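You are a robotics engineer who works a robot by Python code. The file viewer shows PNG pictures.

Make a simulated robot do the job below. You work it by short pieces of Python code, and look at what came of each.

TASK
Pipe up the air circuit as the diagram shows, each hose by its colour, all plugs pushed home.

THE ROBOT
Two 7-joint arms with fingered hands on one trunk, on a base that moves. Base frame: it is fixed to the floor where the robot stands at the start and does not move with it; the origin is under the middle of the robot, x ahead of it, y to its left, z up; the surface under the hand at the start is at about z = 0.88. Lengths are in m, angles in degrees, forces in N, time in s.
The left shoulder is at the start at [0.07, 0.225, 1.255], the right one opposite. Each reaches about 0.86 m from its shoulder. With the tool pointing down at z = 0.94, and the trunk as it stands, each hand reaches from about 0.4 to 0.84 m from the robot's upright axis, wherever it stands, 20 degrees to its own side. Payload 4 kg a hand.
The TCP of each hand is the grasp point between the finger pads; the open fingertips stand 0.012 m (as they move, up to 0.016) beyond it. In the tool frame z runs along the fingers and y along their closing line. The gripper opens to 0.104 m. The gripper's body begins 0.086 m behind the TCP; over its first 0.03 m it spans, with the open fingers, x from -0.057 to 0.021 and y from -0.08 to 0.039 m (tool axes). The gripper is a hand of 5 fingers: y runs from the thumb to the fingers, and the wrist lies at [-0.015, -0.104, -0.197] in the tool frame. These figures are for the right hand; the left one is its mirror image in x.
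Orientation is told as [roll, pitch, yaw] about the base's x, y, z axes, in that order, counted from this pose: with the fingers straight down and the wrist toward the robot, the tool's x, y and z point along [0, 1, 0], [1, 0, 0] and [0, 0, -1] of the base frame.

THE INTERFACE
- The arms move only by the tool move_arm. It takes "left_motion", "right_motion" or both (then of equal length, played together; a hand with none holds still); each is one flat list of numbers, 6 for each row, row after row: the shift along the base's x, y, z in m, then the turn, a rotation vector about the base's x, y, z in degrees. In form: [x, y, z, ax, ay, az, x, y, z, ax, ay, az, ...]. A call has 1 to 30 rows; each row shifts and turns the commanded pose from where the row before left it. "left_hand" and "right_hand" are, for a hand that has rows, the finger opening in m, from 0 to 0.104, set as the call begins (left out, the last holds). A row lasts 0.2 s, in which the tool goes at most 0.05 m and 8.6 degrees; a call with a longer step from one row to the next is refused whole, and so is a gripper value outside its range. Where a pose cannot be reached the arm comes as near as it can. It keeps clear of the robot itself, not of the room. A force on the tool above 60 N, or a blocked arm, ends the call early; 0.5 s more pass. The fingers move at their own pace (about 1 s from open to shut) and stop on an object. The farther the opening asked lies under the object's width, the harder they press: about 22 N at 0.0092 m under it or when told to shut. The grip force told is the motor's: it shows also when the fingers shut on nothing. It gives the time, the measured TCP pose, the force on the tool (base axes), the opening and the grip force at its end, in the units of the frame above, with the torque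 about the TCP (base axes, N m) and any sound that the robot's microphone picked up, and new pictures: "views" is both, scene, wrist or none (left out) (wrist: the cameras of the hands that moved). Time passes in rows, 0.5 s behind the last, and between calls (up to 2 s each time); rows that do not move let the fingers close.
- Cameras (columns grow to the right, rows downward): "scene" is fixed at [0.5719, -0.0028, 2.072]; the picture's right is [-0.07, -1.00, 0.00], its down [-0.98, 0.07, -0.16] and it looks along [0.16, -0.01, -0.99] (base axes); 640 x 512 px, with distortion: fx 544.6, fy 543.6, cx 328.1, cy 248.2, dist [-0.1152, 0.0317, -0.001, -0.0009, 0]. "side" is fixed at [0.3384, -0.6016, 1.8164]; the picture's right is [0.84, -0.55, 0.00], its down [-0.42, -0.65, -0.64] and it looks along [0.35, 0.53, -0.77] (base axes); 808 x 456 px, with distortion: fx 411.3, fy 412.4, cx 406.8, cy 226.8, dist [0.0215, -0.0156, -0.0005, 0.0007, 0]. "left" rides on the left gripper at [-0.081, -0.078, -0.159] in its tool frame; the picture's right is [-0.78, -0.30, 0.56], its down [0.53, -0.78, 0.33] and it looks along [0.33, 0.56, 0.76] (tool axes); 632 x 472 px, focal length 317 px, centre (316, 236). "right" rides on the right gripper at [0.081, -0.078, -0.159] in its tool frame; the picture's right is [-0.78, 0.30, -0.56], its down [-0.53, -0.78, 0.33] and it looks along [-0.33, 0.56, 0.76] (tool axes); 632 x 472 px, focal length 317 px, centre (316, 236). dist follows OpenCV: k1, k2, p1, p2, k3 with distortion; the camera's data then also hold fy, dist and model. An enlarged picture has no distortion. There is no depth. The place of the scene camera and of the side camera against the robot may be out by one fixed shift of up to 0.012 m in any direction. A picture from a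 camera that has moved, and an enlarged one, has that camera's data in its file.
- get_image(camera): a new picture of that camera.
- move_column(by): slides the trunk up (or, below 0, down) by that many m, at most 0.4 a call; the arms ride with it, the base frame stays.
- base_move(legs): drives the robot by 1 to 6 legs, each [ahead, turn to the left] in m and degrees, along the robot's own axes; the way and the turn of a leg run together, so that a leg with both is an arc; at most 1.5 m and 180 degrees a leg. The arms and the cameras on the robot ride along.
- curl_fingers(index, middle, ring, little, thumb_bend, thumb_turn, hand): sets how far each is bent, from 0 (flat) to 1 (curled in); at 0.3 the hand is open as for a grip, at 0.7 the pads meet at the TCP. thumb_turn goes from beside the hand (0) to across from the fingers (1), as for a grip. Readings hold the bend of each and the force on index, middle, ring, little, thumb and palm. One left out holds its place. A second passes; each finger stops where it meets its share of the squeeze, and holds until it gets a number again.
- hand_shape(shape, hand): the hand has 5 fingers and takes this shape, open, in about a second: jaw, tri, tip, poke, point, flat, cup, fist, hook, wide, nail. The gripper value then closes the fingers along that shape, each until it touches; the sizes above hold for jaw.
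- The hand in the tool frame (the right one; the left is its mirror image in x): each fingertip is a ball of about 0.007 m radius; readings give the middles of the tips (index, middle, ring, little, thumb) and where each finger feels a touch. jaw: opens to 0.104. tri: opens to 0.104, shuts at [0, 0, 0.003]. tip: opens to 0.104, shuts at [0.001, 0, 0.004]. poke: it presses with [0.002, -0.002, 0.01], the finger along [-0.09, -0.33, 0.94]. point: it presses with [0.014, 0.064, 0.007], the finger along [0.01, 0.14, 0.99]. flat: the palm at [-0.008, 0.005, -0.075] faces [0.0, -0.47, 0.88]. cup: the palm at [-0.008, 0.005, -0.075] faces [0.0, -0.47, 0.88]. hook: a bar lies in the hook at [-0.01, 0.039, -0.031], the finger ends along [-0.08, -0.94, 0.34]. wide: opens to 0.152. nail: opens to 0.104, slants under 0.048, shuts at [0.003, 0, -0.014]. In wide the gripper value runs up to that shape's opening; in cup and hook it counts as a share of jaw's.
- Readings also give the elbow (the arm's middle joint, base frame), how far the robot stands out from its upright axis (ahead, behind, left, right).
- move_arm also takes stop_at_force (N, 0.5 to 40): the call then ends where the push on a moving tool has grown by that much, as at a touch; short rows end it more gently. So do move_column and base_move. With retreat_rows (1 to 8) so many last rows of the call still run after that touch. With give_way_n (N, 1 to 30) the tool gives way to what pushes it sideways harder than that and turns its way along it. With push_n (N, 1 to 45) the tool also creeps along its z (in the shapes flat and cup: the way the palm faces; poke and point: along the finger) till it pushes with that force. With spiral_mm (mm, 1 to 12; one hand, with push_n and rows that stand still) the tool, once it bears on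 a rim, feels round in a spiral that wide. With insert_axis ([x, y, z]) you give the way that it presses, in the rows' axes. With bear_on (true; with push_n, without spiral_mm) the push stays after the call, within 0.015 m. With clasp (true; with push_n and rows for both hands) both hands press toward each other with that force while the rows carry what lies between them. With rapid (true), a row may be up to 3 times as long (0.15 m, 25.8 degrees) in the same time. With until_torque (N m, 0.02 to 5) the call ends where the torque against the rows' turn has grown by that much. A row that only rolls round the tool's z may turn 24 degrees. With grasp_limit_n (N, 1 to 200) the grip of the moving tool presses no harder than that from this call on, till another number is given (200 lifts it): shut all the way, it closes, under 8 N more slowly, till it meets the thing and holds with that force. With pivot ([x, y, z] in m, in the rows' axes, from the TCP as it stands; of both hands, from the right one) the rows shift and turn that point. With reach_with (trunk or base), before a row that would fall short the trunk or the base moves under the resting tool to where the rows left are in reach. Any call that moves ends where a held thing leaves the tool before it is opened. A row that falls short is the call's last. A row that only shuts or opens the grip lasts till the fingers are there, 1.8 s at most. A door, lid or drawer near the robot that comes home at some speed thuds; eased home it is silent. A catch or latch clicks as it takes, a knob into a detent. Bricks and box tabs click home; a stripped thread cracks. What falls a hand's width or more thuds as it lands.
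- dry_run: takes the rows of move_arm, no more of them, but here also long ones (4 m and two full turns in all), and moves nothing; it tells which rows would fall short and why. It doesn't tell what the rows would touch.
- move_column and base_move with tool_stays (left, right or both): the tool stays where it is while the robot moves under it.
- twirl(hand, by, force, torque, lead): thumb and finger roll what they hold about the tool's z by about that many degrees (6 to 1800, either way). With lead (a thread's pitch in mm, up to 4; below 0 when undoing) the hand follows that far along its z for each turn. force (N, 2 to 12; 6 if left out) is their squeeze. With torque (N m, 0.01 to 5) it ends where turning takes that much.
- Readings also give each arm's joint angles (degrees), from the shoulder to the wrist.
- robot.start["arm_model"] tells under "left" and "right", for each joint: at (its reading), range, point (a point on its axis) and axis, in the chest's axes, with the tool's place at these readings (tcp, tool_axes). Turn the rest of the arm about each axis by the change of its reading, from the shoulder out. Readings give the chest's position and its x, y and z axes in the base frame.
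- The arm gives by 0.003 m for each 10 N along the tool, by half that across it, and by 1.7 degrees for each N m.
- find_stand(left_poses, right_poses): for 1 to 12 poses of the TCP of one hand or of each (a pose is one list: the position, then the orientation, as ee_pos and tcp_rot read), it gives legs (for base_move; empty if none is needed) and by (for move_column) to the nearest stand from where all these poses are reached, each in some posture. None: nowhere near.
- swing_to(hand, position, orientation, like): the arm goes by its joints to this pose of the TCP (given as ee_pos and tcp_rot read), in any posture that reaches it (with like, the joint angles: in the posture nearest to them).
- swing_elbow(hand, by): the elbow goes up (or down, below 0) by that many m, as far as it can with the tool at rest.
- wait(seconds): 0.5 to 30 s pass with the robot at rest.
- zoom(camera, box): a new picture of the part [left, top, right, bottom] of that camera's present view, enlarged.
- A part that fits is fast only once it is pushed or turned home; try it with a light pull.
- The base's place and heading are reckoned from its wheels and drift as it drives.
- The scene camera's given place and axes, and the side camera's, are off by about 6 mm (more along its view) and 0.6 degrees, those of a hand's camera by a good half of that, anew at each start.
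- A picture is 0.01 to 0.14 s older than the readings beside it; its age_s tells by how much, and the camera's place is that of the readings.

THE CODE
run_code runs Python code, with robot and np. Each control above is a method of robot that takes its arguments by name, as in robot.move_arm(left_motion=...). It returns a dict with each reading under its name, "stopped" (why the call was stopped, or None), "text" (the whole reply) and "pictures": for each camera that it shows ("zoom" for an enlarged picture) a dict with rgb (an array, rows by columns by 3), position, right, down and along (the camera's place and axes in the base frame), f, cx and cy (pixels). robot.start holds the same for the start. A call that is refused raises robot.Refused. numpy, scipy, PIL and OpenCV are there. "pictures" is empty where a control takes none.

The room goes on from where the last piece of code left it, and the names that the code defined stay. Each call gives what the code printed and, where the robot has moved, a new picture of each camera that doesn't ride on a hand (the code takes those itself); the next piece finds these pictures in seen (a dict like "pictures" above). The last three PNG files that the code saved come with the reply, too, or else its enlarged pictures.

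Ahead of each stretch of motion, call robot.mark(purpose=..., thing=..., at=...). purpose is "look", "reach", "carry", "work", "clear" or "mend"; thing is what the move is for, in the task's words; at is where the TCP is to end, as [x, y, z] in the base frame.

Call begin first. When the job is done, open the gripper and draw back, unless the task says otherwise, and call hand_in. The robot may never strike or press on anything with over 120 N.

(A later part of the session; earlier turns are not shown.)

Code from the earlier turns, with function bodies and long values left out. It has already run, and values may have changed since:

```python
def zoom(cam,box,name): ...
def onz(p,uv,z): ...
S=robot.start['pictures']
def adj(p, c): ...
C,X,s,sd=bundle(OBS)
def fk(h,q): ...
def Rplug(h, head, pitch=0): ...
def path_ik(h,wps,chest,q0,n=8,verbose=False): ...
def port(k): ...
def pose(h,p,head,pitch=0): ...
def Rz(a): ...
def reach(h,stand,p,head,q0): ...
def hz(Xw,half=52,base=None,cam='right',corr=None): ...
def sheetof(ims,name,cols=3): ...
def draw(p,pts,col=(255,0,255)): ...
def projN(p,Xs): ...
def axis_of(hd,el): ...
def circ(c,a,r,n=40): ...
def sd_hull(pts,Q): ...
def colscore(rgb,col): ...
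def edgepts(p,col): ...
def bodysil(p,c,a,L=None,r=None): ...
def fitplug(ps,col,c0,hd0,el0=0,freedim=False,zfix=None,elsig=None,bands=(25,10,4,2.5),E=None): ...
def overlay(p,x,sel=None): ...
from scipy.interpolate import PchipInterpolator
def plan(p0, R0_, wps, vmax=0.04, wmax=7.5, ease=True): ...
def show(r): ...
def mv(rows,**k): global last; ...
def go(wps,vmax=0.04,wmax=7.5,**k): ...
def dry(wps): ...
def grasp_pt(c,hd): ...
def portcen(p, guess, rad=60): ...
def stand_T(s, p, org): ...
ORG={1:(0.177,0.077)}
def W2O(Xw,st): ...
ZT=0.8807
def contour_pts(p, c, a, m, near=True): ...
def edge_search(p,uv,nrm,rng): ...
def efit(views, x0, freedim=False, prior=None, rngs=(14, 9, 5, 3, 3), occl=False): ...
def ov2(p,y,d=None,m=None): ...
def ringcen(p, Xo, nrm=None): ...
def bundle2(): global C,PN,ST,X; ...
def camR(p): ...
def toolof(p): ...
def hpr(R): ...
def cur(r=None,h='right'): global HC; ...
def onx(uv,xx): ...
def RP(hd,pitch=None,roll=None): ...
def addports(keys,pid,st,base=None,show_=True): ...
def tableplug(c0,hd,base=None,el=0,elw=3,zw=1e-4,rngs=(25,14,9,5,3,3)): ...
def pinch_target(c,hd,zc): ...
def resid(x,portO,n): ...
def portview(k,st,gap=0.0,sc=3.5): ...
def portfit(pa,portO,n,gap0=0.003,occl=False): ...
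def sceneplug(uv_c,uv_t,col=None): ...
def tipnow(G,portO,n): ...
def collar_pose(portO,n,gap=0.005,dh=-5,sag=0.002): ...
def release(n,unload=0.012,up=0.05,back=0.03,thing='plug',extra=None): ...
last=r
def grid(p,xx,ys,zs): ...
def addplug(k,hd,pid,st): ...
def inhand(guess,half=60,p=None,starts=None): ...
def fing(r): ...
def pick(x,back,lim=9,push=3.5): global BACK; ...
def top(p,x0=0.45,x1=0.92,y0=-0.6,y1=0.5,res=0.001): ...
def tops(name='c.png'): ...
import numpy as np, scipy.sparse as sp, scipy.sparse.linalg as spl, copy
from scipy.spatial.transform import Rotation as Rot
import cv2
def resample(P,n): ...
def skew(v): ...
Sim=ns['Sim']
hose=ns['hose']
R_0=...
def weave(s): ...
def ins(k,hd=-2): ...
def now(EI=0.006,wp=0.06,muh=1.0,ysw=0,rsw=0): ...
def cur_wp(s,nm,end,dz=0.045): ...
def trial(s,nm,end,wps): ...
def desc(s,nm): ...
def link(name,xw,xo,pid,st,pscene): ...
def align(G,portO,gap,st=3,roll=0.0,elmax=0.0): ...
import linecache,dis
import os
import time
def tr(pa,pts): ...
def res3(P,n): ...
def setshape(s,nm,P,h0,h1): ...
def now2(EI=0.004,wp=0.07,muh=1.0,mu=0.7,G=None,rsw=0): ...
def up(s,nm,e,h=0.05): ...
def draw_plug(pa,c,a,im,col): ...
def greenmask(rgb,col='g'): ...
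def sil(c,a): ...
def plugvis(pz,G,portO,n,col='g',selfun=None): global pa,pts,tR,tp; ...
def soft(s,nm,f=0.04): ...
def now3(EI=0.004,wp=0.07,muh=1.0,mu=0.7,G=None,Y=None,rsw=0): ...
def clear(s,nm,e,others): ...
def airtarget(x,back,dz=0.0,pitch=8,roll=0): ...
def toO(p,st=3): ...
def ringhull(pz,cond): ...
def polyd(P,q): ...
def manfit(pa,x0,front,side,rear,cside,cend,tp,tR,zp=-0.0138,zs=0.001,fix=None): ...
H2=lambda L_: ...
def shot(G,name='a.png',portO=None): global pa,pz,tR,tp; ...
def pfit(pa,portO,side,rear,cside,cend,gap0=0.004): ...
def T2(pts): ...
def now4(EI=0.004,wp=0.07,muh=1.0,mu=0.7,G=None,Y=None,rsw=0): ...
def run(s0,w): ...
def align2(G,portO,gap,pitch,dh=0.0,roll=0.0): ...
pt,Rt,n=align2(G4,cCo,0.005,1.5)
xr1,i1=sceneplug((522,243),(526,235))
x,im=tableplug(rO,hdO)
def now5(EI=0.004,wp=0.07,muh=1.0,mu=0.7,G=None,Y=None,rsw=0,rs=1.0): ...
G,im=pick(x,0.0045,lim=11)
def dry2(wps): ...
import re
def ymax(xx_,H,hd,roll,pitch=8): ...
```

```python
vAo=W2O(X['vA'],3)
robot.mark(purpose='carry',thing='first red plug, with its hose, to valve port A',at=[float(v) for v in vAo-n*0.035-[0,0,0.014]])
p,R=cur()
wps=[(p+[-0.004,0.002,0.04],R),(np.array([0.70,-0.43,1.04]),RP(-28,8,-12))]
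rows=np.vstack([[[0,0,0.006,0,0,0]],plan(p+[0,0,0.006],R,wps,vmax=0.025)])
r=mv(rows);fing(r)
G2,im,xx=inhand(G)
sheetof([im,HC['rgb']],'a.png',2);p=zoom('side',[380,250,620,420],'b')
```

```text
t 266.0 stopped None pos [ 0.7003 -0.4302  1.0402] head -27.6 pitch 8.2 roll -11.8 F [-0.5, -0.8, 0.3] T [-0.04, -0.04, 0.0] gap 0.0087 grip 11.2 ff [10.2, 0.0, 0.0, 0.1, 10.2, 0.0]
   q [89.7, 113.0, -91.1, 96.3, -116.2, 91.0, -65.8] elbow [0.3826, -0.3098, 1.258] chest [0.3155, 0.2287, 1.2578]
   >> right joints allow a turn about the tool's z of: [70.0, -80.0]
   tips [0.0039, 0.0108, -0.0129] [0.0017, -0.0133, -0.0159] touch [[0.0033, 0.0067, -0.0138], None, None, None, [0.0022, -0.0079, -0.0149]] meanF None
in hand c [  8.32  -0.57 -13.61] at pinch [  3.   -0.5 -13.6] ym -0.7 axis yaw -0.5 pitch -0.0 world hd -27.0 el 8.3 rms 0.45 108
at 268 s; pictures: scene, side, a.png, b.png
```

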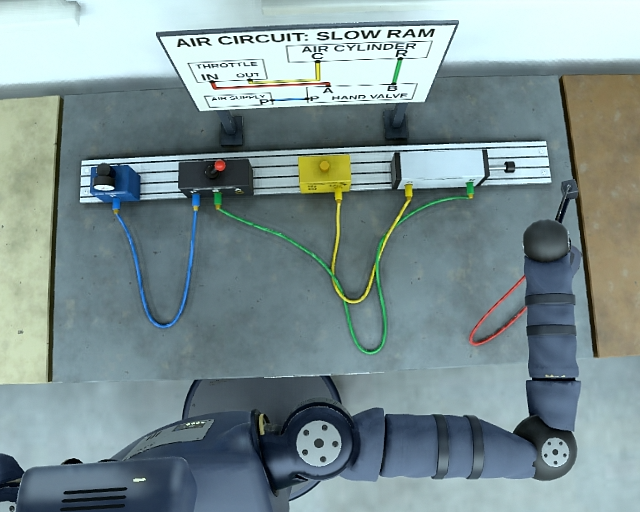

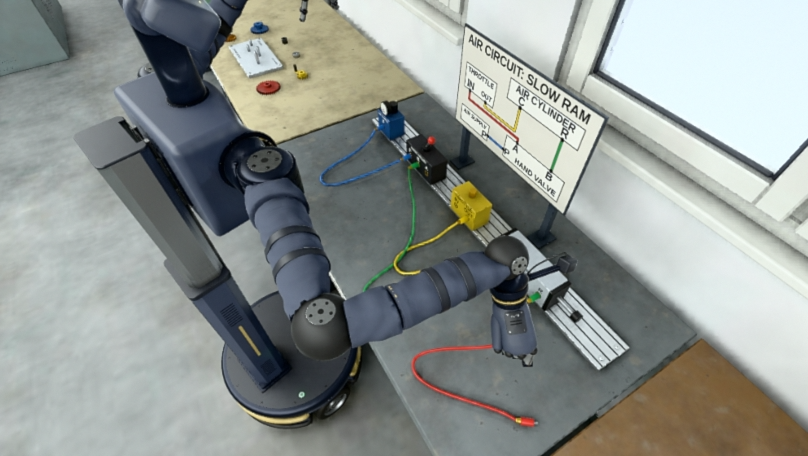

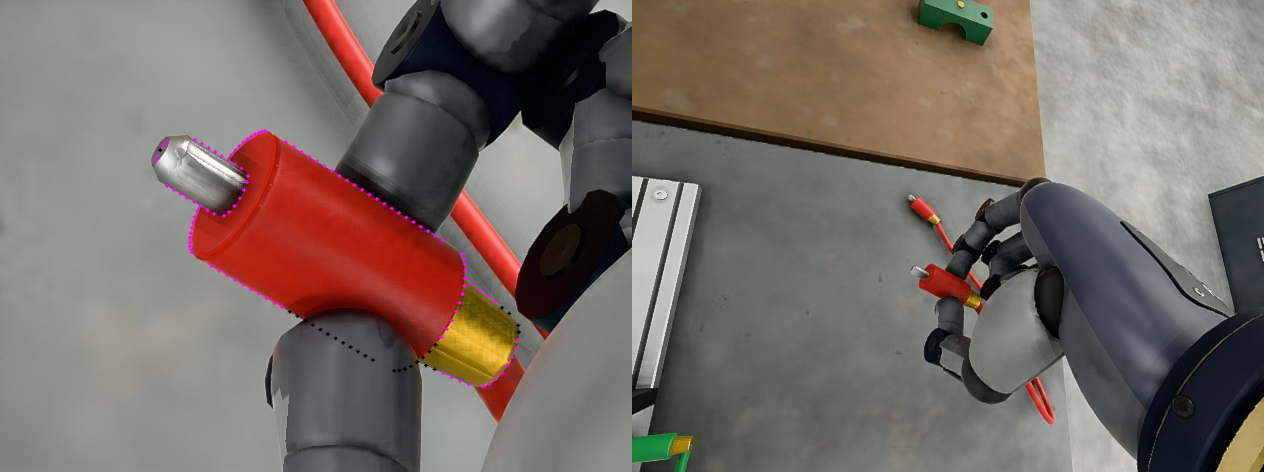

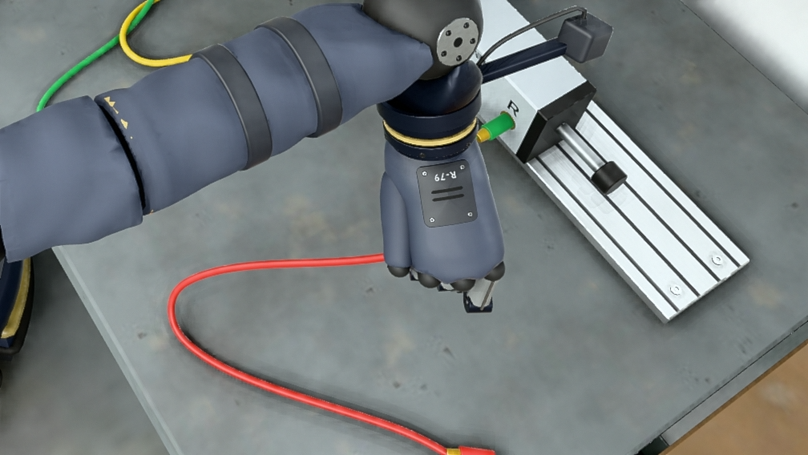

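```python
def ymax(xx_,H,hd,roll,pitch=8):
    ys=np.arange(-0.1,0.301,0.025)
    t=dry2([(np.array([0.67,-0.41,max(H,1.1)]),RP(-28,pitch,roll/2))]+[(np.array([xx_,y,H]),RP(hd,pitch,roll)) for y in ys])
    m=re.search(r'row (\d+)',t)
    return 0.3 if not m else round(-0.1+0.025*(int(m.group(1))-3),3)
for H in(1.10,1.2,1.30):
    for hd,roll,pitch in((-28,-25,40),(-28,-40,40),(0,-25,40),(0,-40,40),(20,-25,50),(45,0,50)):
        print(H,hd,roll,pitch,[ymax(xx_,H,hd,roll,pitch) for xx_ in(0.62,0.70,0.78)])
```

```text
1.1 -28 -25 40 [-0.125, -0.125, -0.125]
1.1 -28 -40 40 [-0.125, -0.125, -0.125]
1.1 0 -25 40 [-0.125, -0.125, -0.125]
1.1 0 -40 40 [-0.125, -0.125, -0.05]
1.1 20 -25 50 [-0.125, -0.125, -0.075]
1.1 45 0 50 [-0.125, -0.125, -0.125]
1.2 -28 -25 40 [-0.125, -0.125, 0.125]
1.2 -28 -40 40 [-0.125, -0.125, -0.1]
1.2 0 -25 40 [-0.125, -0.125, -0.05]
1.2 0 -40 40 [-0.125, -0.125, 0.0]
1.2 20 -25 50 [-0.125, -0.125, -0.075]
1.2 45 0 50 [-0.125, -0.125, -0.125]
1.3 -28 -25 40 [-0.125, 0.1, 0.125]
1.3 -28 -40 40 [-0.125, -0.025, 0.3]
1.3 0 -25 40 [-0.1, 0.175, 0.3]
1.3 0 -40 40 [-0.05, 0.3, 0.3]
1.3 20 -25 50 [-0.1, -0.05, 0.3]
1.3 45 0 50 [-0.125, -0.1, 0.0]
at 268 s; pictures: scene, side
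```

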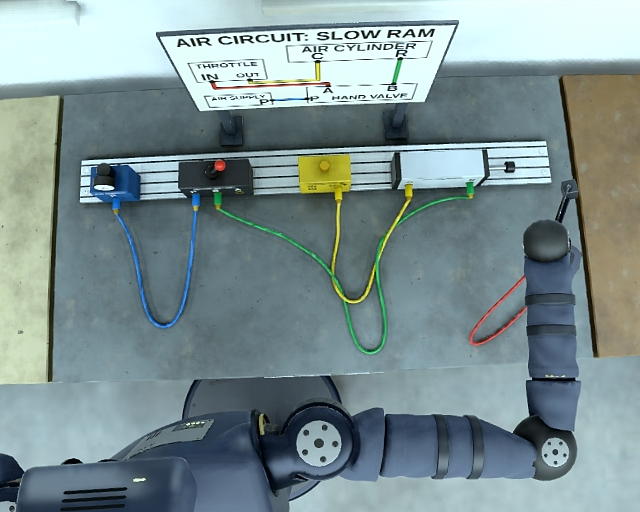

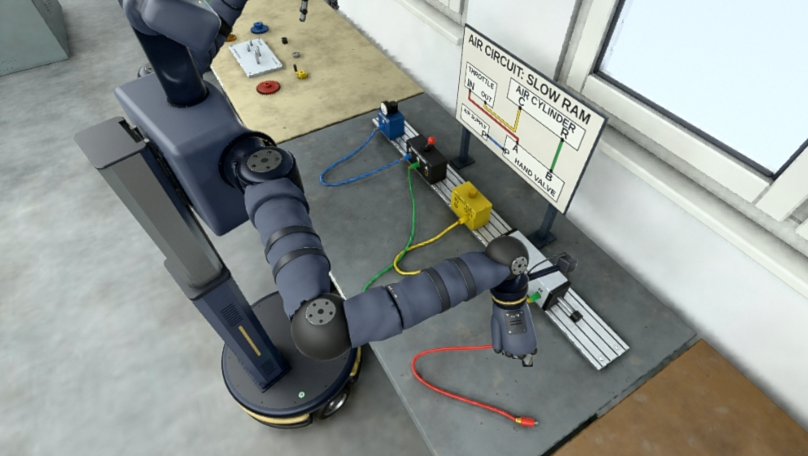

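```python
ps=adj(zoom('side',[370,290,590,456],'b'),C['side']);psc=adj(zoom('scene',[440,220,600,360],'b2'),C['scene']);os.remove('b2.png');os.remove('b.png')
tp,tR=cur();cW=tp+tR@G2[0]-(W2O(xr1[:3],3)-xr1[:3])-[0,0,ZT]
def redsim(EI,wp,rsw,f,mu=0.7):
    s=Sim({'r':(hose(R_0,26),rsw)},EI=EI,wp=wp,mu=mu);soft(s,'r',f);s.settle();return s
def setel(s,nm,end,el,hd=None,steps=15):
    k=s.plugseg(nm,end);c,h,e=s.plugpose(nm,end);Rs=s.hold[k][1];ax=np.cross(axis_of(h,0),[0,0,1])
    for i in range(1,steps+1):
        s.hold[k][1]=Rot.from_rotvec(ax*np.radians((el-e)*i/steps)).as_matrix()@Rs;s.step();s.step()
    s.settle()
i1=np.ascontiguousarray(ps['rgb'].astype(np.uint8)).copy();i2=np.ascontiguousarray(psc['rgb'].astype(np.uint8)).copy()
for (EI,rsw,f),col in zip([(0.002,0,1),(0.004,0,1),(0.002,1,1),(0.004,1,1),(0.004,1,0.1)],[(0,255,255),(0,0,255),(255,255,0),(0,255,0),(255,0,255)]):
    s=redsim(EI,0.07,rsw,f);r0=s.plugpose('r',0)[0];s.move('r',0,[(r0+[0,0,0.04],-28),(cW,-27)]);setel(s,'r',0,8)
    P=s.x+[0,0,ZT];print(EI,rsw,f,desc(s,'r'),'M',s.moment('r',0).round(4))
    for im_,pp in((i1,ps),(i2,psc)): cv2.polylines(im_,[np.round(projN(pp,P)*8).astype(np.int32)],False,col,1,cv2.LINE_AA,3)
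sheetof([i1,i2],'a.png',2)
```

```text
0.002 0 1 r0(0.70,-0.44,z172) -27 r1(0.71,-0.50,z8) -38 M [ 0. -0.  0.]
0.004 0 1 r0(0.70,-0.44,z172) -26 r1(0.72,-0.50,z9) -39 M [ 0. -0.  0.]
0.002 1 1 r0(0.70,-0.44,z172) -27 r1(0.71,-0.49,z7) -37 M [-0.0048 -0.0142  0.0001]
0.004 1 1 r0(0.70,-0.44,z172) -27 r1(0.68,-0.48,z16) -5 M [-0.0049 -0.017  -0.0001]
0.004 1 0.1 r0(0.70,-0.44,z172) -27 r1(0.71,-0.51,z7) 11 M [-0.0025 -0.0113  0.0001]
at 268 s; pictures: a.png
```

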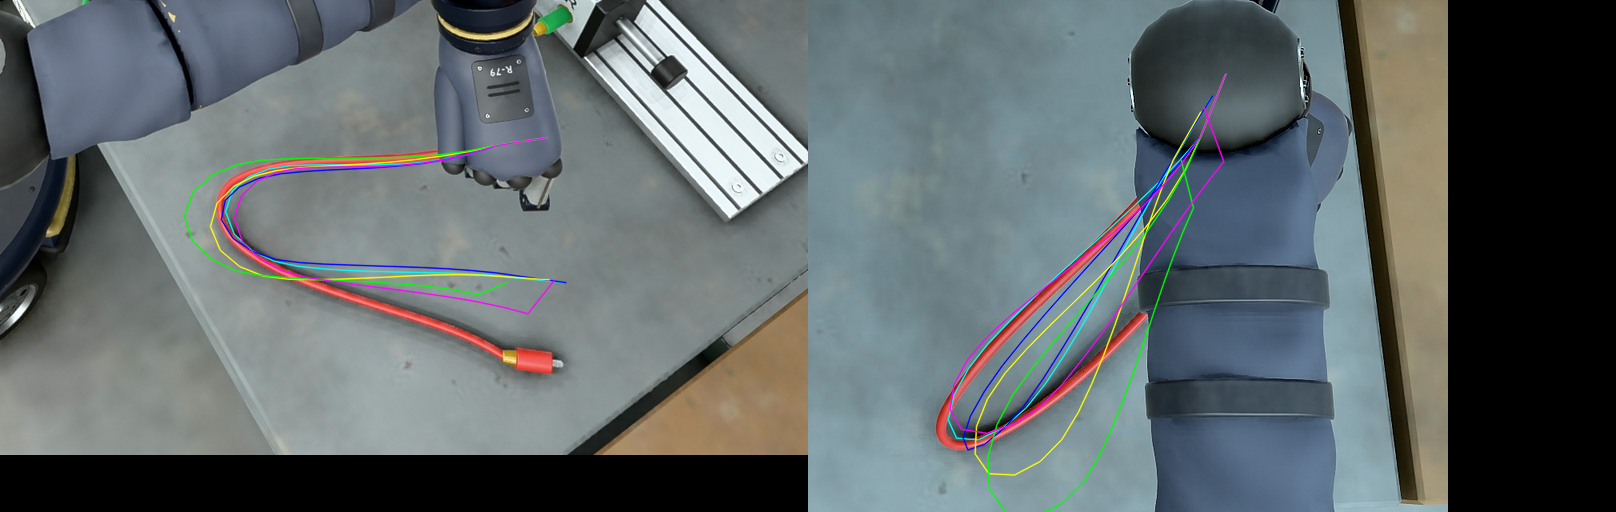

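```python
A3=lambda *a:np.array(a,float)
for hd,pit,rol,xx_ in((-30,35,-35,0.70),(-45,30,-35,0.68),(-60,25,-30,0.67),(-20,35,-40,0.70)):
    w=[(A3(0.685,-0.43,1.2),RP(-30,25,-20)),(A3(0.68,-0.42,1.38),RP(-32,pit,-30)),(A3(xx_,-0.1,1.38),RP(hd,pit,rol)),(A3(xx_,0.1,1.38),RP(hd,pit,rol)),(A3(xx_,0.21,1.36),RP(hd,pit,rol)),(A3(xx_+0.02,0.21,1.25),RP(hd,pit-8,rol)),(A3(0.75,0.2,1.13),RP(hd*0.7,16,-28)),(A3(0.79,0.18,1.02),RP(hd*0.4,8,-20)),(A3(0.81,0.165,0.95),RP(-5,4,-12)),(A3(0.885,0.165,0.91),RP(-3,2,-10))]
    print(hd,pit,rol,xx_,dry2(w))
```

```text
-30 35 -35 0.7 right hand would fall short: row 5, 6, 7, 8, 9, 10 (row 5: joint 2, 6 at its end (1 is at the shoulder); short by 0.063 m and 0.0 degrees; another pos
-45 30 -35 0.68 right hand would fall short: row 5, 6, 7, 8, 9, 10 (row 5: joint 2, 6 at its end (1 is at the shoulder); short by 0.089 m and 0.0 degrees; another pos
-60 25 -30 0.67 right hand would fall short: row 4, 5, 6, 7, 8, 9, 10 (row 4: joint 2, 6 at its end (1 is at the shoulder); short by 0.028 m and 0.0 degrees; another 
-20 35 -40 0.7 right hand would fall short: row 5, 6, 8, 9, 10 (row 5: joint 2 at its end (1 is at the shoulder); short by 0.019 m and 0.0 degrees; another posture o
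at 268 s; pictures: scene, side
```

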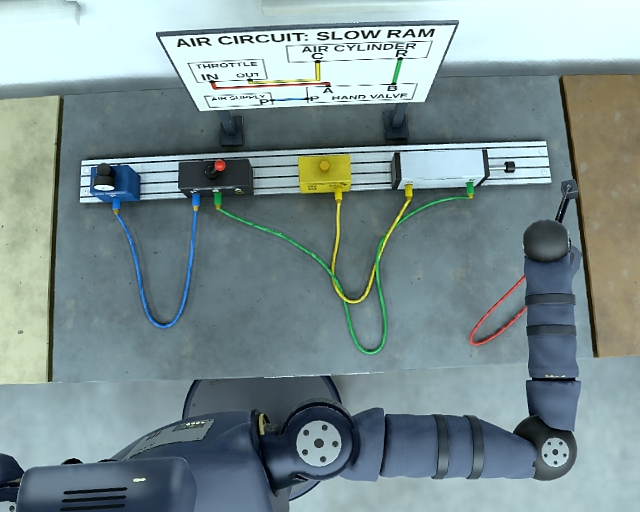

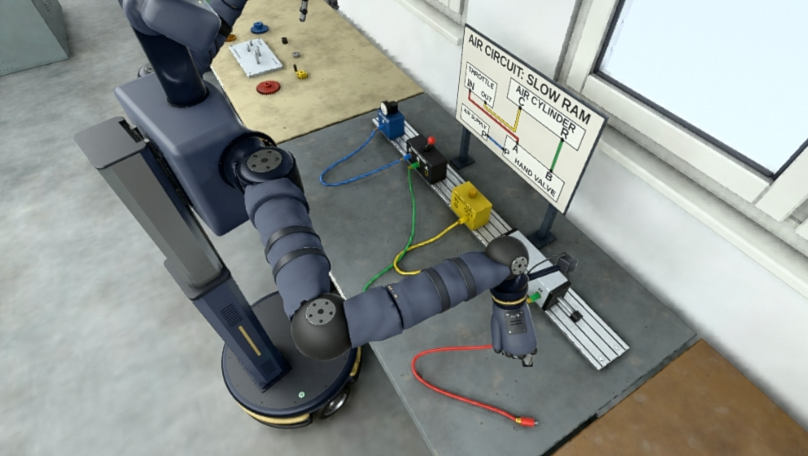

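```python
print(ORG)
def dryt(wps):
    p,R=cur();rows=[]
    for q,Rq in wps:
        rows.append(np.concatenate([np.array(q)-p,np.degrees(Rot.from_matrix(Rq@R.T).as_rotvec())]));p,R=np.array(q),Rq
    return robot.dry_run(right_motion=[float(v) for v in np.ravel(rows)])['text'].split('\n')[0]
print(dryt(w))
print(dryt([(A3(0.76,-0.2,1.04),RP(-15)),(A3(0.79,0.0,1.03),RP(-10)),(A3(0.79,0.18,1.02),RP(-8,8,-20)),(A3(0.81,0.165,0.95),RP(-5,4,-12)),(A3(0.885,0.165,0.91),RP(-3,2,-10))]))
```

```text
{1: (0.177, 0.077), 2: (0.317, 0.228), 3: (0.316, 0.227)}
right hand would fall short: row 5, 6, 8, 9, 10 (row 5: joint 2 at its end (1 is at the shoulder); short by 0.019 m and 0.0 degrees; another posture of the arm reaches the last pose; with reach_with the robot looks for a place from which the rows are in reach)
every row is in reach
at 268 s; pictures: scene, side
```

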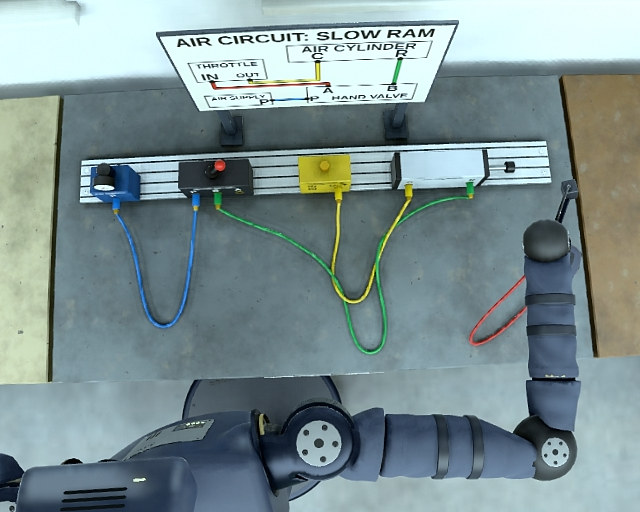

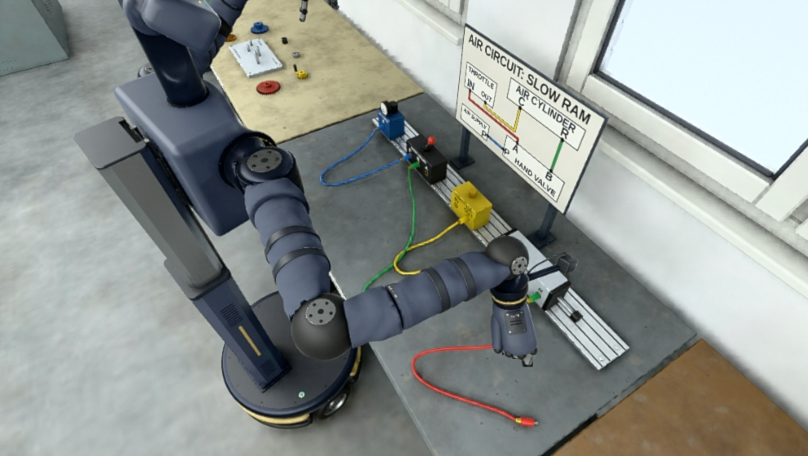

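```python
def route(dz,H,hd,pit,rol,xx_,ym):
    w=[(A3(0.685,-0.42,H),RP(-30,pit,rol*0.7)),(A3((xx_+0.685)/2,-0.2,H),RP(hd,pit,rol)),(A3(xx_,0.0,H),RP(hd,pit,rol)),(A3(xx_,ym,H),RP(hd,pit,rol)),(A3(xx_+0.02,ym,H-0.12),RP(hd,pit*0.8,rol)),(A3(0.77,(ym+0.165)/2,1.10),RP(hd*0.6,pit*0.5,-25)),(A3(0.80,0.165,1.0),RP(hd*0.3,8,-18)),(A3(0.81,0.165,0.94),RP(-5,4,-12)),(A3(0.885,0.165,0.91),RP(-3,2,-10))]
    return [(q-[0,0,dz],R) for q,R in w]
t0=time.time()
for H in(1.36,):
  for hd,pit,rol in((-30,8,-25),(-30,20,-25),(-15,20,-35),(0,25,-30),(-50,15,-20),(-70,15,-10),(-30,30,-20)):
    out=[]
    for xx_ in(0.70,0.76):
      for ym in(0.10,0.15,0.20):
        t=dryt(route(0.18,H,hd,pit,rol,xx_,ym));m=re.search(r'short: row ([\d, ]+) \(row \d+: ([^(;]*)',t);out.append('ok' if not m else m.group(1).replace(', ','')+':'+m.group(2).replace('joint ','j').replace(' at its end','')[:14])
    print(H,hd,pit,rol,out,round(time.time()-t0))
```

```text
1.36 -30 8 -25 ['6789:j1, 2 ', '6789:j1, 2 ', '456789:j2 ', '6789:j1, 2 ', '6789:j1, 2 ', '456789:j2 '] 7
1.36 -30 20 -25 ['6789:j1, 2 ', '6789:j1, 2 ', '456789:j2 ', '6789:j1, 2 ', '6789:j1, 2 ', '456789:j1, 2, 6 '] 14
1.36 -15 20 -35 ['3456:j4 ', '3456:j4 ', '3456:j4 ', 'ok', 'ok', 'ok'] 20
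1.36 0 25 -30 ['345678:j4 ', '345678:j4 ', '345678:j4 ', 'ok', 'ok', 'ok'] 24
1.36 -50 15 -20 ['6789:j1, 2 ', '456789:j1, 2 ', '456789:j1, 2 ', '6789:j1, 2 ', '56789:j1, 2 ', '456789:j1, 2, 6 '] 31
1.36 -70 15 -10 ['6789:j1, 2 ', '456789:j1, 2, 6 ', '456789:j1, 2, 6 ', '6789:j1, 2 ', '456789:j1, 2, 6 ', '456789:j1, 2, 6 '] 39
1.36 -30 30 -20 ['3456789:j4 ', '3456789:j4 ', '3456789:j4 ', '6789:j1, 2 ', '456789:j2, 6 ', '456789:j2, 6 '] 46
at 268 s; pictures: scene, side
```

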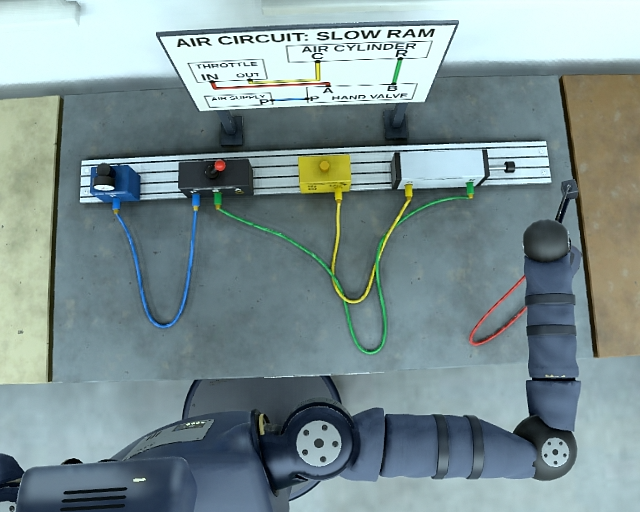

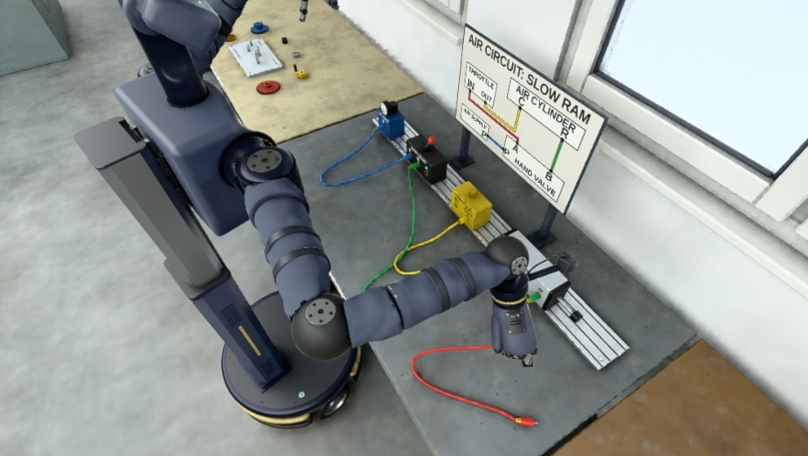

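```python
def test(w):
    t=dryt(w);m=re.search(r'short: row ([\d, ]+) \(row \d+: ([^(;]*)',t);return 'ok' if not m else m.group(1).replace(', ','')+':'+m.group(2).replace('joint ','j').replace(' at its end','')[:14]
hb=axis_of(11.2,0)
for back,dz in((0.0,0.0),(0.10,0.0),(0.10,0.09),(0.0,0.09)):
  for hd,pit,rol in((-15,20,-35),(0,25,-30),(-30,25,-45),(-10,30,-45)):
    out=[]
    for xx_ in(0.66,0.71,0.76):
        w=route(dz,1.36,hd,pit,rol,xx_,0.18);w=[(q+hb*back*(i>0),R) for i,(q,R) in enumerate(w)];out.append(test(w))
    print(back,dz,hd,pit,rol,out)
```

```text
0.0 0.0 -15 20 -35 ['789:j1, 2 ', '789:j1, 2 ', '789:j1, 2 ']
0.0 0.0 0 25 -30 ['789:j1, 2 ', '789:j1, 2 ', '789:j1, 2 ']
0.0 0.0 -30 25 -45 ['789:j1, 2 ', '789:j1, 2 ', '789:j1, 2 ']
0.0 0.0 -10 30 -45 ['789:j1, 2 ', '789:j1, 2 ', '789:j1, 2 ']
0.1 0.0 -15 20 -35 ['6789:j1, 2 ', '46789:j2 ', '456789:j2 ']
0.1 0.0 0 25 -30 ['789:j1, 2 ', '789:j1, 2 ', '4789:j2 ']
0.1 0.0 -30 25 -45 ['6789:j1, 2 ', '6789:j1, 2 ', '46789:j2 ']
0.1 0.0 -10 30 -45 ['789:j1, 2 ', '789:j1, 2 ', '789:j1, 2 ']
0.1 0.09 -15 20 -35 ['6789:j1, 2 ', '6789:j1, 2 ', '6789:j1, 2 ']
0.1 0.09 0 25 -30 ['ok', 'ok', 'ok']
0.1 0.09 -30 25 -45 ['ok', 'ok', 'ok']
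0.1 0.09 -10 30 -45 ['ok', 'ok', 'ok']
0.0 0.09 -15 20 -35 ['789:j1, 2 ', '789:j1, 2 ', '789:j1, 2 ']
0.0 0.09 0 25 -30 ['789:j1, 2 ', '789:j1, 2 ', '789:j1, 2 ']
0.0 0.09 -30 25 -45 ['3456789:j4 ', '6789:j1, 2 ', 'ok']
0.0 0.09 -10 30 -45 ['3456789:j4 ', 'ok', 'ok']
at 268 s; pictures: scene, side
```

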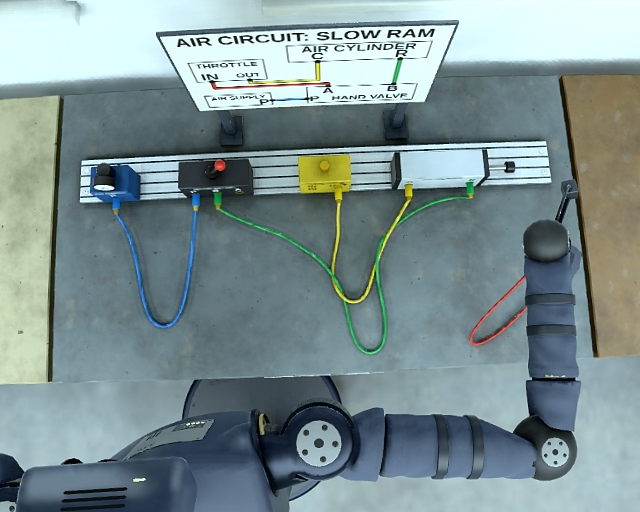

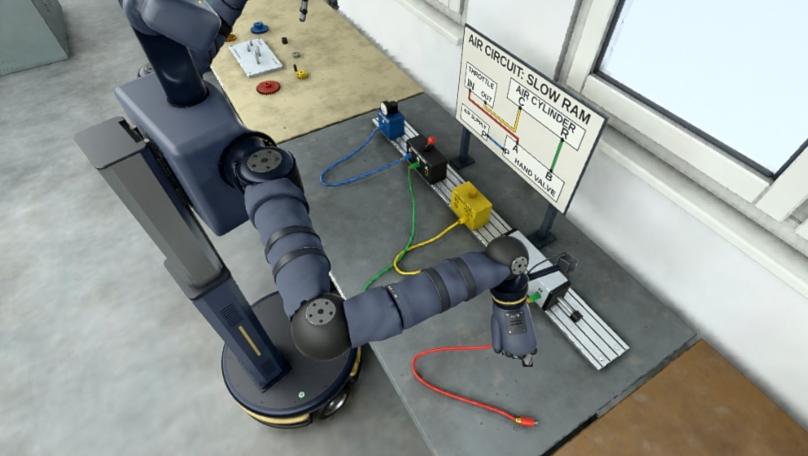

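```python
print([test(route(0.12,H,-10,30,-45,xx_,0.18)) for H in(1.30,1.36,1.42) for xx_ in(0.70,0.73)])
r=go([(A3(0.685,-0.425,1.22),RP(-28,30,-35))],vmax=0.025,wmax=4);fing(r)
r=robot.move_column(by=0.12);last=r;show(r)
G3,im,xx=inhand(G2)
sheetof([im,HC['rgb']],'a.png',2)
```

```text
['3456789:j4 ', '34567:j4 ', '345678:j4 ', 'ok', '6789:j1, 2 ', 'ok']
t 270.4 stopped None pos [ 0.6888 -0.4252  1.2205] head -28.2 pitch 30.0 roll -30.1 F [0.7, -0.5, -0.5] T [-0.03, -0.06, 0.0] gap 0.0086 grip 11.3 ff [9.6, 0.1, 0.0, 0.1, 9.6, 0.0]
   q [101.5, 122.4, -65.8, 95.3, -100.4, 94.9, -81.9] elbow [0.3261, -0.29, 1.2314] chest [0.3161, 0.2271, 1.2557]
   >> right joints allow a turn about the tool's z of: [90.0, -70.0]
   tips [0.0038, 0.0096, -0.0146] [0.0033, -0.0145, -0.0152] touch [[0.0039, 0.0058, -0.0137], None, None, None, [0.0028, -0.0087, -0.0152]] meanF None
t 272.7 stopped None pos [ 0.6896 -0.4266  1.3396] head -28.3 pitch 30.0 roll -30.1 F [1.1, 0.3, -1.0] T [-0.01, 0.01, -0.01] gap 0.0086 grip 10.7 ff [9.9, 0.0, 0.0, 0.1, 9.4, 0.1]
   q [102.7, 122.6, -66.8, 95.7, -101.0, 95.0, -82.0] elbow [0.328, -0.2923, 1.3493] chest [0.3166, 0.2281, 1.3781]
in hand c [  8.77  -2.63 -15.82] at pinch [  3.   -2.4 -14. ] ym -2.0 axis yaw -2.0 pitch -17.1 world hd -39.6 el 44.5 rms 0.57 102
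at 274 s; pictures: scene, side, a.png
```

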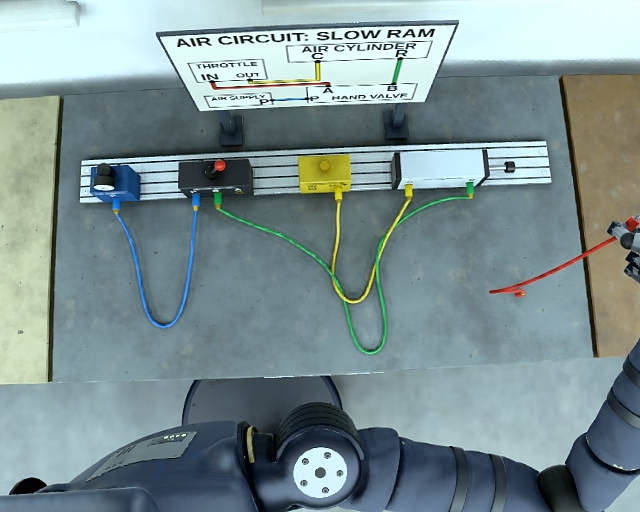

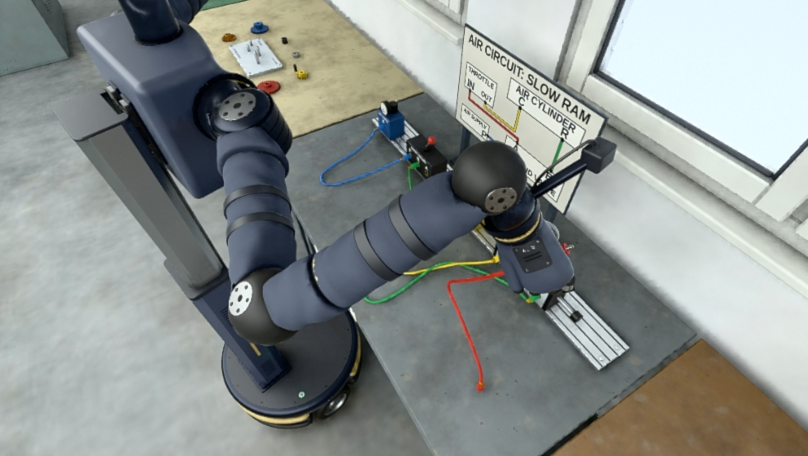

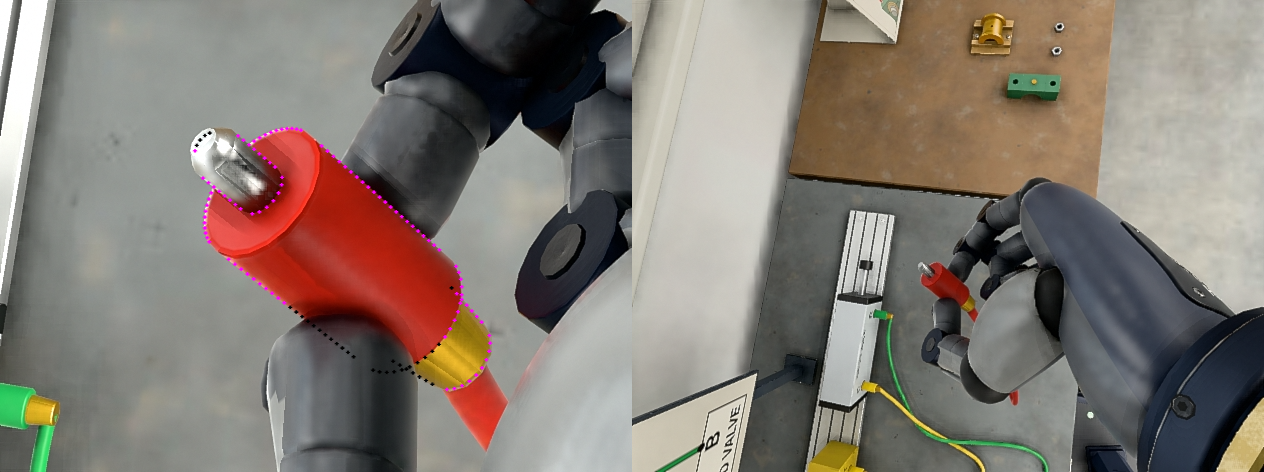

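```python
def ray(p,uv):
    d_=onz(p,uv,0.0)-p['position'];return np.asarray(p['position']),d_/np.linalg.norm(d_)
def tri(obs):
    A=np.zeros((3,3));b=np.zeros(3)
    for p,uv in obs:
        o,d_=ray(p,uv);M=np.eye(3)-np.outer(d_,d_);A+=M;b+=M@o
    return np.linalg.solve(A,b)
ps=adj(zoom('side',[410,260,560,400],'b'),C['side']);psc=adj(zoom('scene',[470,240,590,336],'b2'),C['scene']);os.remove('b2.png');os.remove('b.png')
sheetof([ps['rgb'],psc['rgb']],'a.png',2)
As=adj(S['side'],C['side']);Ac=adj(S['scene'],C['scene'])
print('plug',tri([(As,(481,386)),(Ac,(520,293))]),'apex',tri([(As,(449,283)),(Ac,(490,292))]))
```

```text
Traceback (most recent call last):
  File "code159", line 2, in ray
    d_=onz(p,uv,0.0)-p['position'];return np.asarray(p['position']),d_/np.linalg.norm(d_)
       ~~~^^^^^^^^^^
  File "code5", line 29, in onz
    o,d=ray(p,uv);return o+d*(z-o[2])/d[2]
        ~~~^^^^^^
  File "code159", line 2, in ray
    d_=onz(p,uv,0.0)-p['position'];return np.asarray(p['position']),d_/np.linalg.norm(d_)
       ~~~^^^^^^^^^^
  File "code5", line 29, in onz
    o,d=ray(p,uv);return o+d*(z-o[2])/d[2]
        ~~~^^^^^^
RecursionError: maximum recursion depth exceeded
at 277 s; pictures: a.png
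```

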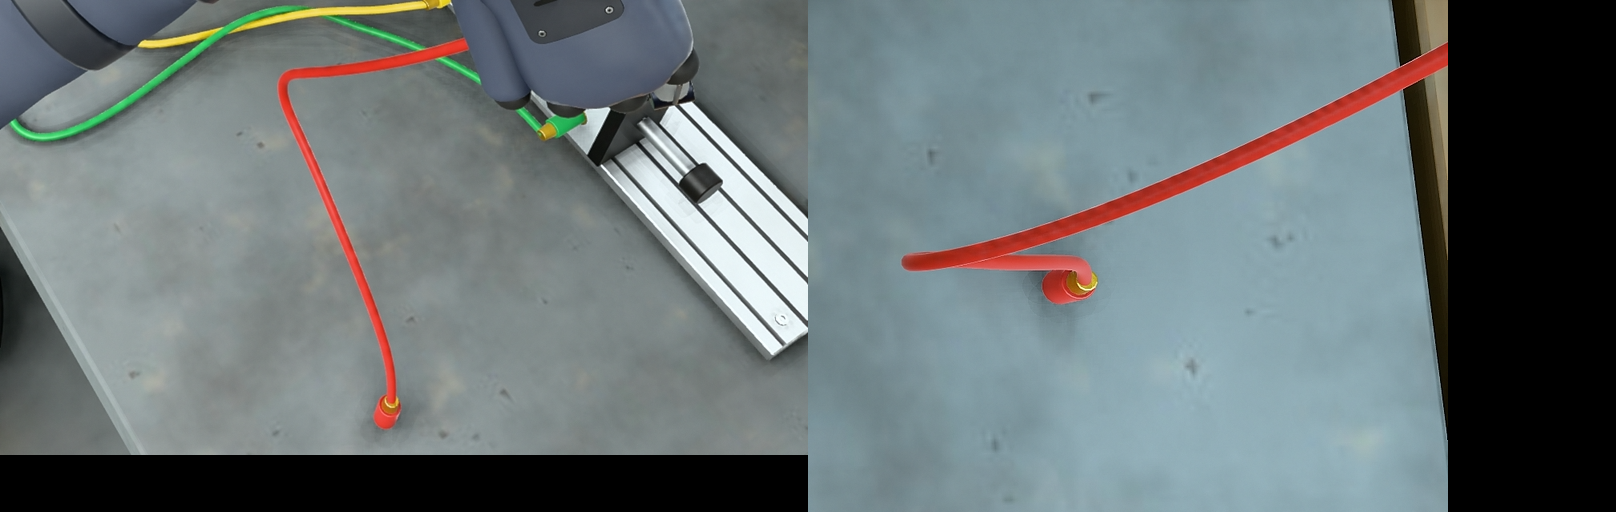

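```python
import ast
src=''.join(linecache.getlines('code5'))
for nd in ast.parse(src).body:
    if isinstance(nd,ast.FunctionDef) and nd.name in('ray','tri'):
        t=ast.get_source_segment(src,nd);print(t);exec(t,globals())
def tri2(obs):
    A=np.zeros((3,3));b=np.zeros(3)
    for p,uv in obs:
        o,d_=ray(p,uv);d_=d_/np.linalg.norm(d_);M=np.eye(3)-np.outer(d_,d_);A+=M;b+=M@o
    return np.linalg.solve(A,b)
print('collar end',tri2([(ps,(392,401)),(psc,(279,282))]),'front',tri2([(ps,(385,420)),(psc,(253,287))]),'apex',tri2([(ps,(284,88)),(psc,(100,262))]))
```

```text
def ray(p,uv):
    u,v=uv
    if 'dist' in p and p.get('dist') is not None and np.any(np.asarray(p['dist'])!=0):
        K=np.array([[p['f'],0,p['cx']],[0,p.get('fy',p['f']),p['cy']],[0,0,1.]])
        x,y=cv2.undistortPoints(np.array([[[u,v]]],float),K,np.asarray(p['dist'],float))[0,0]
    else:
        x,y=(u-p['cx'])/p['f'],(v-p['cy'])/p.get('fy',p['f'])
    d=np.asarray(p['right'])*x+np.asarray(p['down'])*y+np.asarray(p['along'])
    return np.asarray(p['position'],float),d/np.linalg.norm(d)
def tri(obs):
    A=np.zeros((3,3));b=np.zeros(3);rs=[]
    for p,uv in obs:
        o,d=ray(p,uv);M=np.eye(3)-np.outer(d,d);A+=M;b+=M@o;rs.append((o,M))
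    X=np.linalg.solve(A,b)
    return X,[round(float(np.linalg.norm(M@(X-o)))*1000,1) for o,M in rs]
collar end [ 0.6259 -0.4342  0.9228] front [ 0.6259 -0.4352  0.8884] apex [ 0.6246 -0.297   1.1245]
at 277 s; pictures: none, as the robot has not moved
```

```python
def smooth(wps,N,p0=None):
    p,R=p0 or cur();P=[p]+[np.array(w[0],float) for w in wps];Rs=[R]+[w[1] for w in wps]
    rv=[Rot.from_matrix(b@a.T).as_rotvec() for a,b in zip(Rs[:-1],Rs[1:])]
    seg=np.array([max(np.linalg.norm(b-a),np.linalg.norm(v)*0.25) for a,b,v in zip(P[:-1],P[1:],rv)]);T=np.concatenate([[0],np.cumsum(seg)]);sp_=PchipInterpolator(T,np.array(P))
    u=np.linspace(0,1,N+1);ts=(u-np.sin(2*np.pi*u)/(2*np.pi)*0.85)*T[-1];ps_=[]
    for t in ts:
        i=int(np.clip(np.searchsorted(T,t,side='right')-1,0,len(seg)-1));ps_.append((sp_(t),Rot.from_rotvec(rv[i]*(t-T[i])/seg[i]).as_matrix()@Rs[i]))
    rows=np.array([np.concatenate([b[0]-a[0],np.degrees(Rot.from_matrix(b[1]@a[1].T).as_rotvec())]) for a,b in zip(ps_[:-1],ps_[1:])])
    print('max step %.3f m %.1f deg'%(np.linalg.norm(rows[:,:3],axis=1).max(),np.linalg.norm(rows[:,3:],axis=1).max()));return rows
wT=[(A3(0.70,-0.39,1.39),RP(-25,32,-40)),(A3(0.725,-0.2,1.40),RP(-15,32,-45)),(A3(0.735,0.14,1.385),RP(-10,32,-45))]
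wD=[(A3(0.74,0.15,1.25),RP(-10,28,-42)),(A3(0.77,0.16,1.10),RP(-8,20,-28)),(A3(0.80,0.165,1.0),RP(-5,12,-18)),(A3(0.81,0.165,0.94),RP(-5,4,-12)),(A3(0.885,0.165,0.91),RP(-3,2,-10))]
t=test(wT+wD);print(t)
rows=smooth(wT,24)
t2=robot.dry_run(right_motion=[float(v) for v in rows.ravel()])['text'].split('\n')[0];print(t2)
if t=='ok' and 'every row' in t2:
    r=mv(rows,grasp_limit_n=12.5);fing(r)
    G3,im,xx=inhand(G3,starts=[(0,0,0),(0,0,8),(0,0,-8),(0,0,16)])
    sheetof([im,HC['rgb']],'a.png',2)
```

```text
45:j4 
max step 0.046 m 3.1 deg
every row is in reach
at 278 s; pictures: scene, side
```

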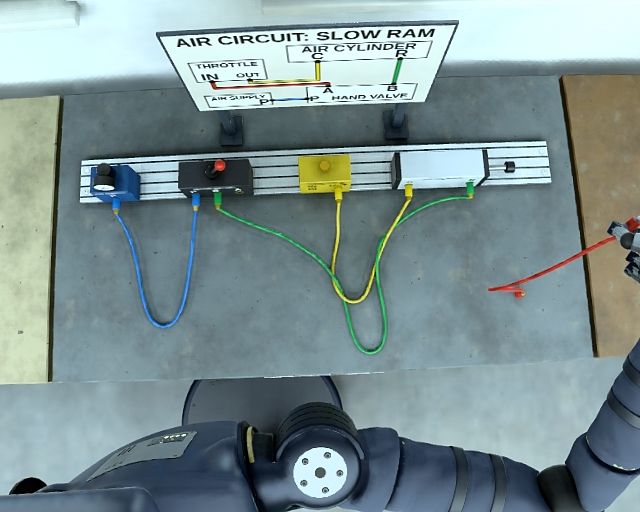

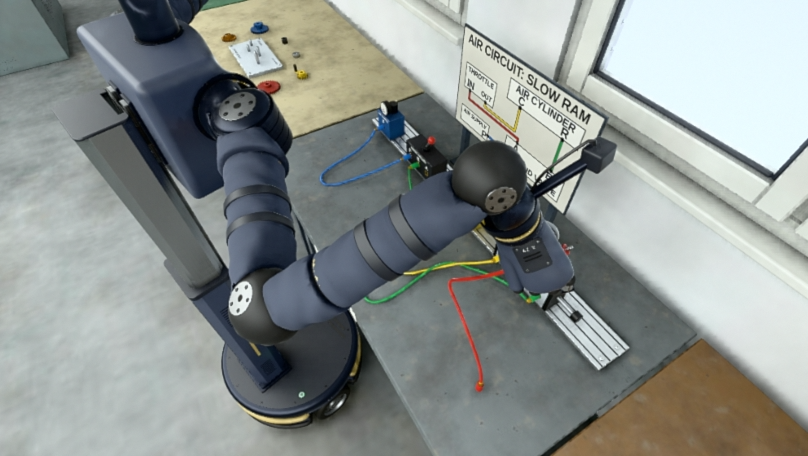

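```python
ok=None
for x1,p1_,x2_,p2_ in((0.75,24,0.785,16),(0.765,24,0.79,14),(0.76,18,0.79,10),(0.78,22,0.80,14)):
    wD=[(A3(x1,0.15,1.25),RP(-10,p1_,-42)),(A3(x2_,0.16,1.10),RP(-8,p2_,-28)),(A3(0.80,0.165,1.0),RP(-5,10,-18)),(A3(0.81,0.165,0.94),RP(-5,4,-12)),(A3(0.885,0.165,0.91),RP(-3,2,-10))]
    t=test(wT+wD);print(x1,p1_,x2_,p2_,t)
    if t=='ok' and ok is None: ok=wD
if ok is not None:
    wD=ok
    r=mv(smooth(wT,24),grasp_limit_n=12.5);fing(r)
    G3,im,xx=inhand(G3,starts=[(0,0,0),(0,0,8),(0,0,-8),(0,0,16)])
    sheetof([im,HC['rgb']],'a.png',2)
```

```text
0.75 24 0.785 16 ok
0.765 24 0.79 14 ok
0.76 18 0.79 10 ok
0.78 22 0.8 14 ok
max step 0.046 m 3.1 deg
t 283.6 stopped None pos [0.7341 0.1397 1.3838] head -10.1 pitch 31.6 roll -37.1 F [0.5, 0.5, -0.5] T [-0.04, -0.01, -0.02] gap 0.0095 grip 12.5 ff [12.2, 0.0, 0.1, 0.0, 11.4, 0.0]
   q [119.1, 55.2, -72.9, 139.4, -80.6, 104.2, 13.1] elbow [0.6535, -0.1974, 1.4812] chest [0.3158, 0.228, 1.377]
   >> right joints allow a turn about the tool's z of: [200.0, -10.0]
   tips [0.0036, 0.0103, -0.0136] [0.0025, -0.0137, -0.0156] touch [[0.0014, 0.006, -0.0124], None, None, None, [0.0031, -0.0082, -0.0155]] meanF None
in hand c [  8.07  -0.82 -16.83] at pinch [  3.   -0.7 -14.7] ym -1.2 axis yaw -1.3 pitch -23.0 world hd -32.6 el 47.0 rms 0.60 103
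at 285 s; pictures: scene, side, a.png
```

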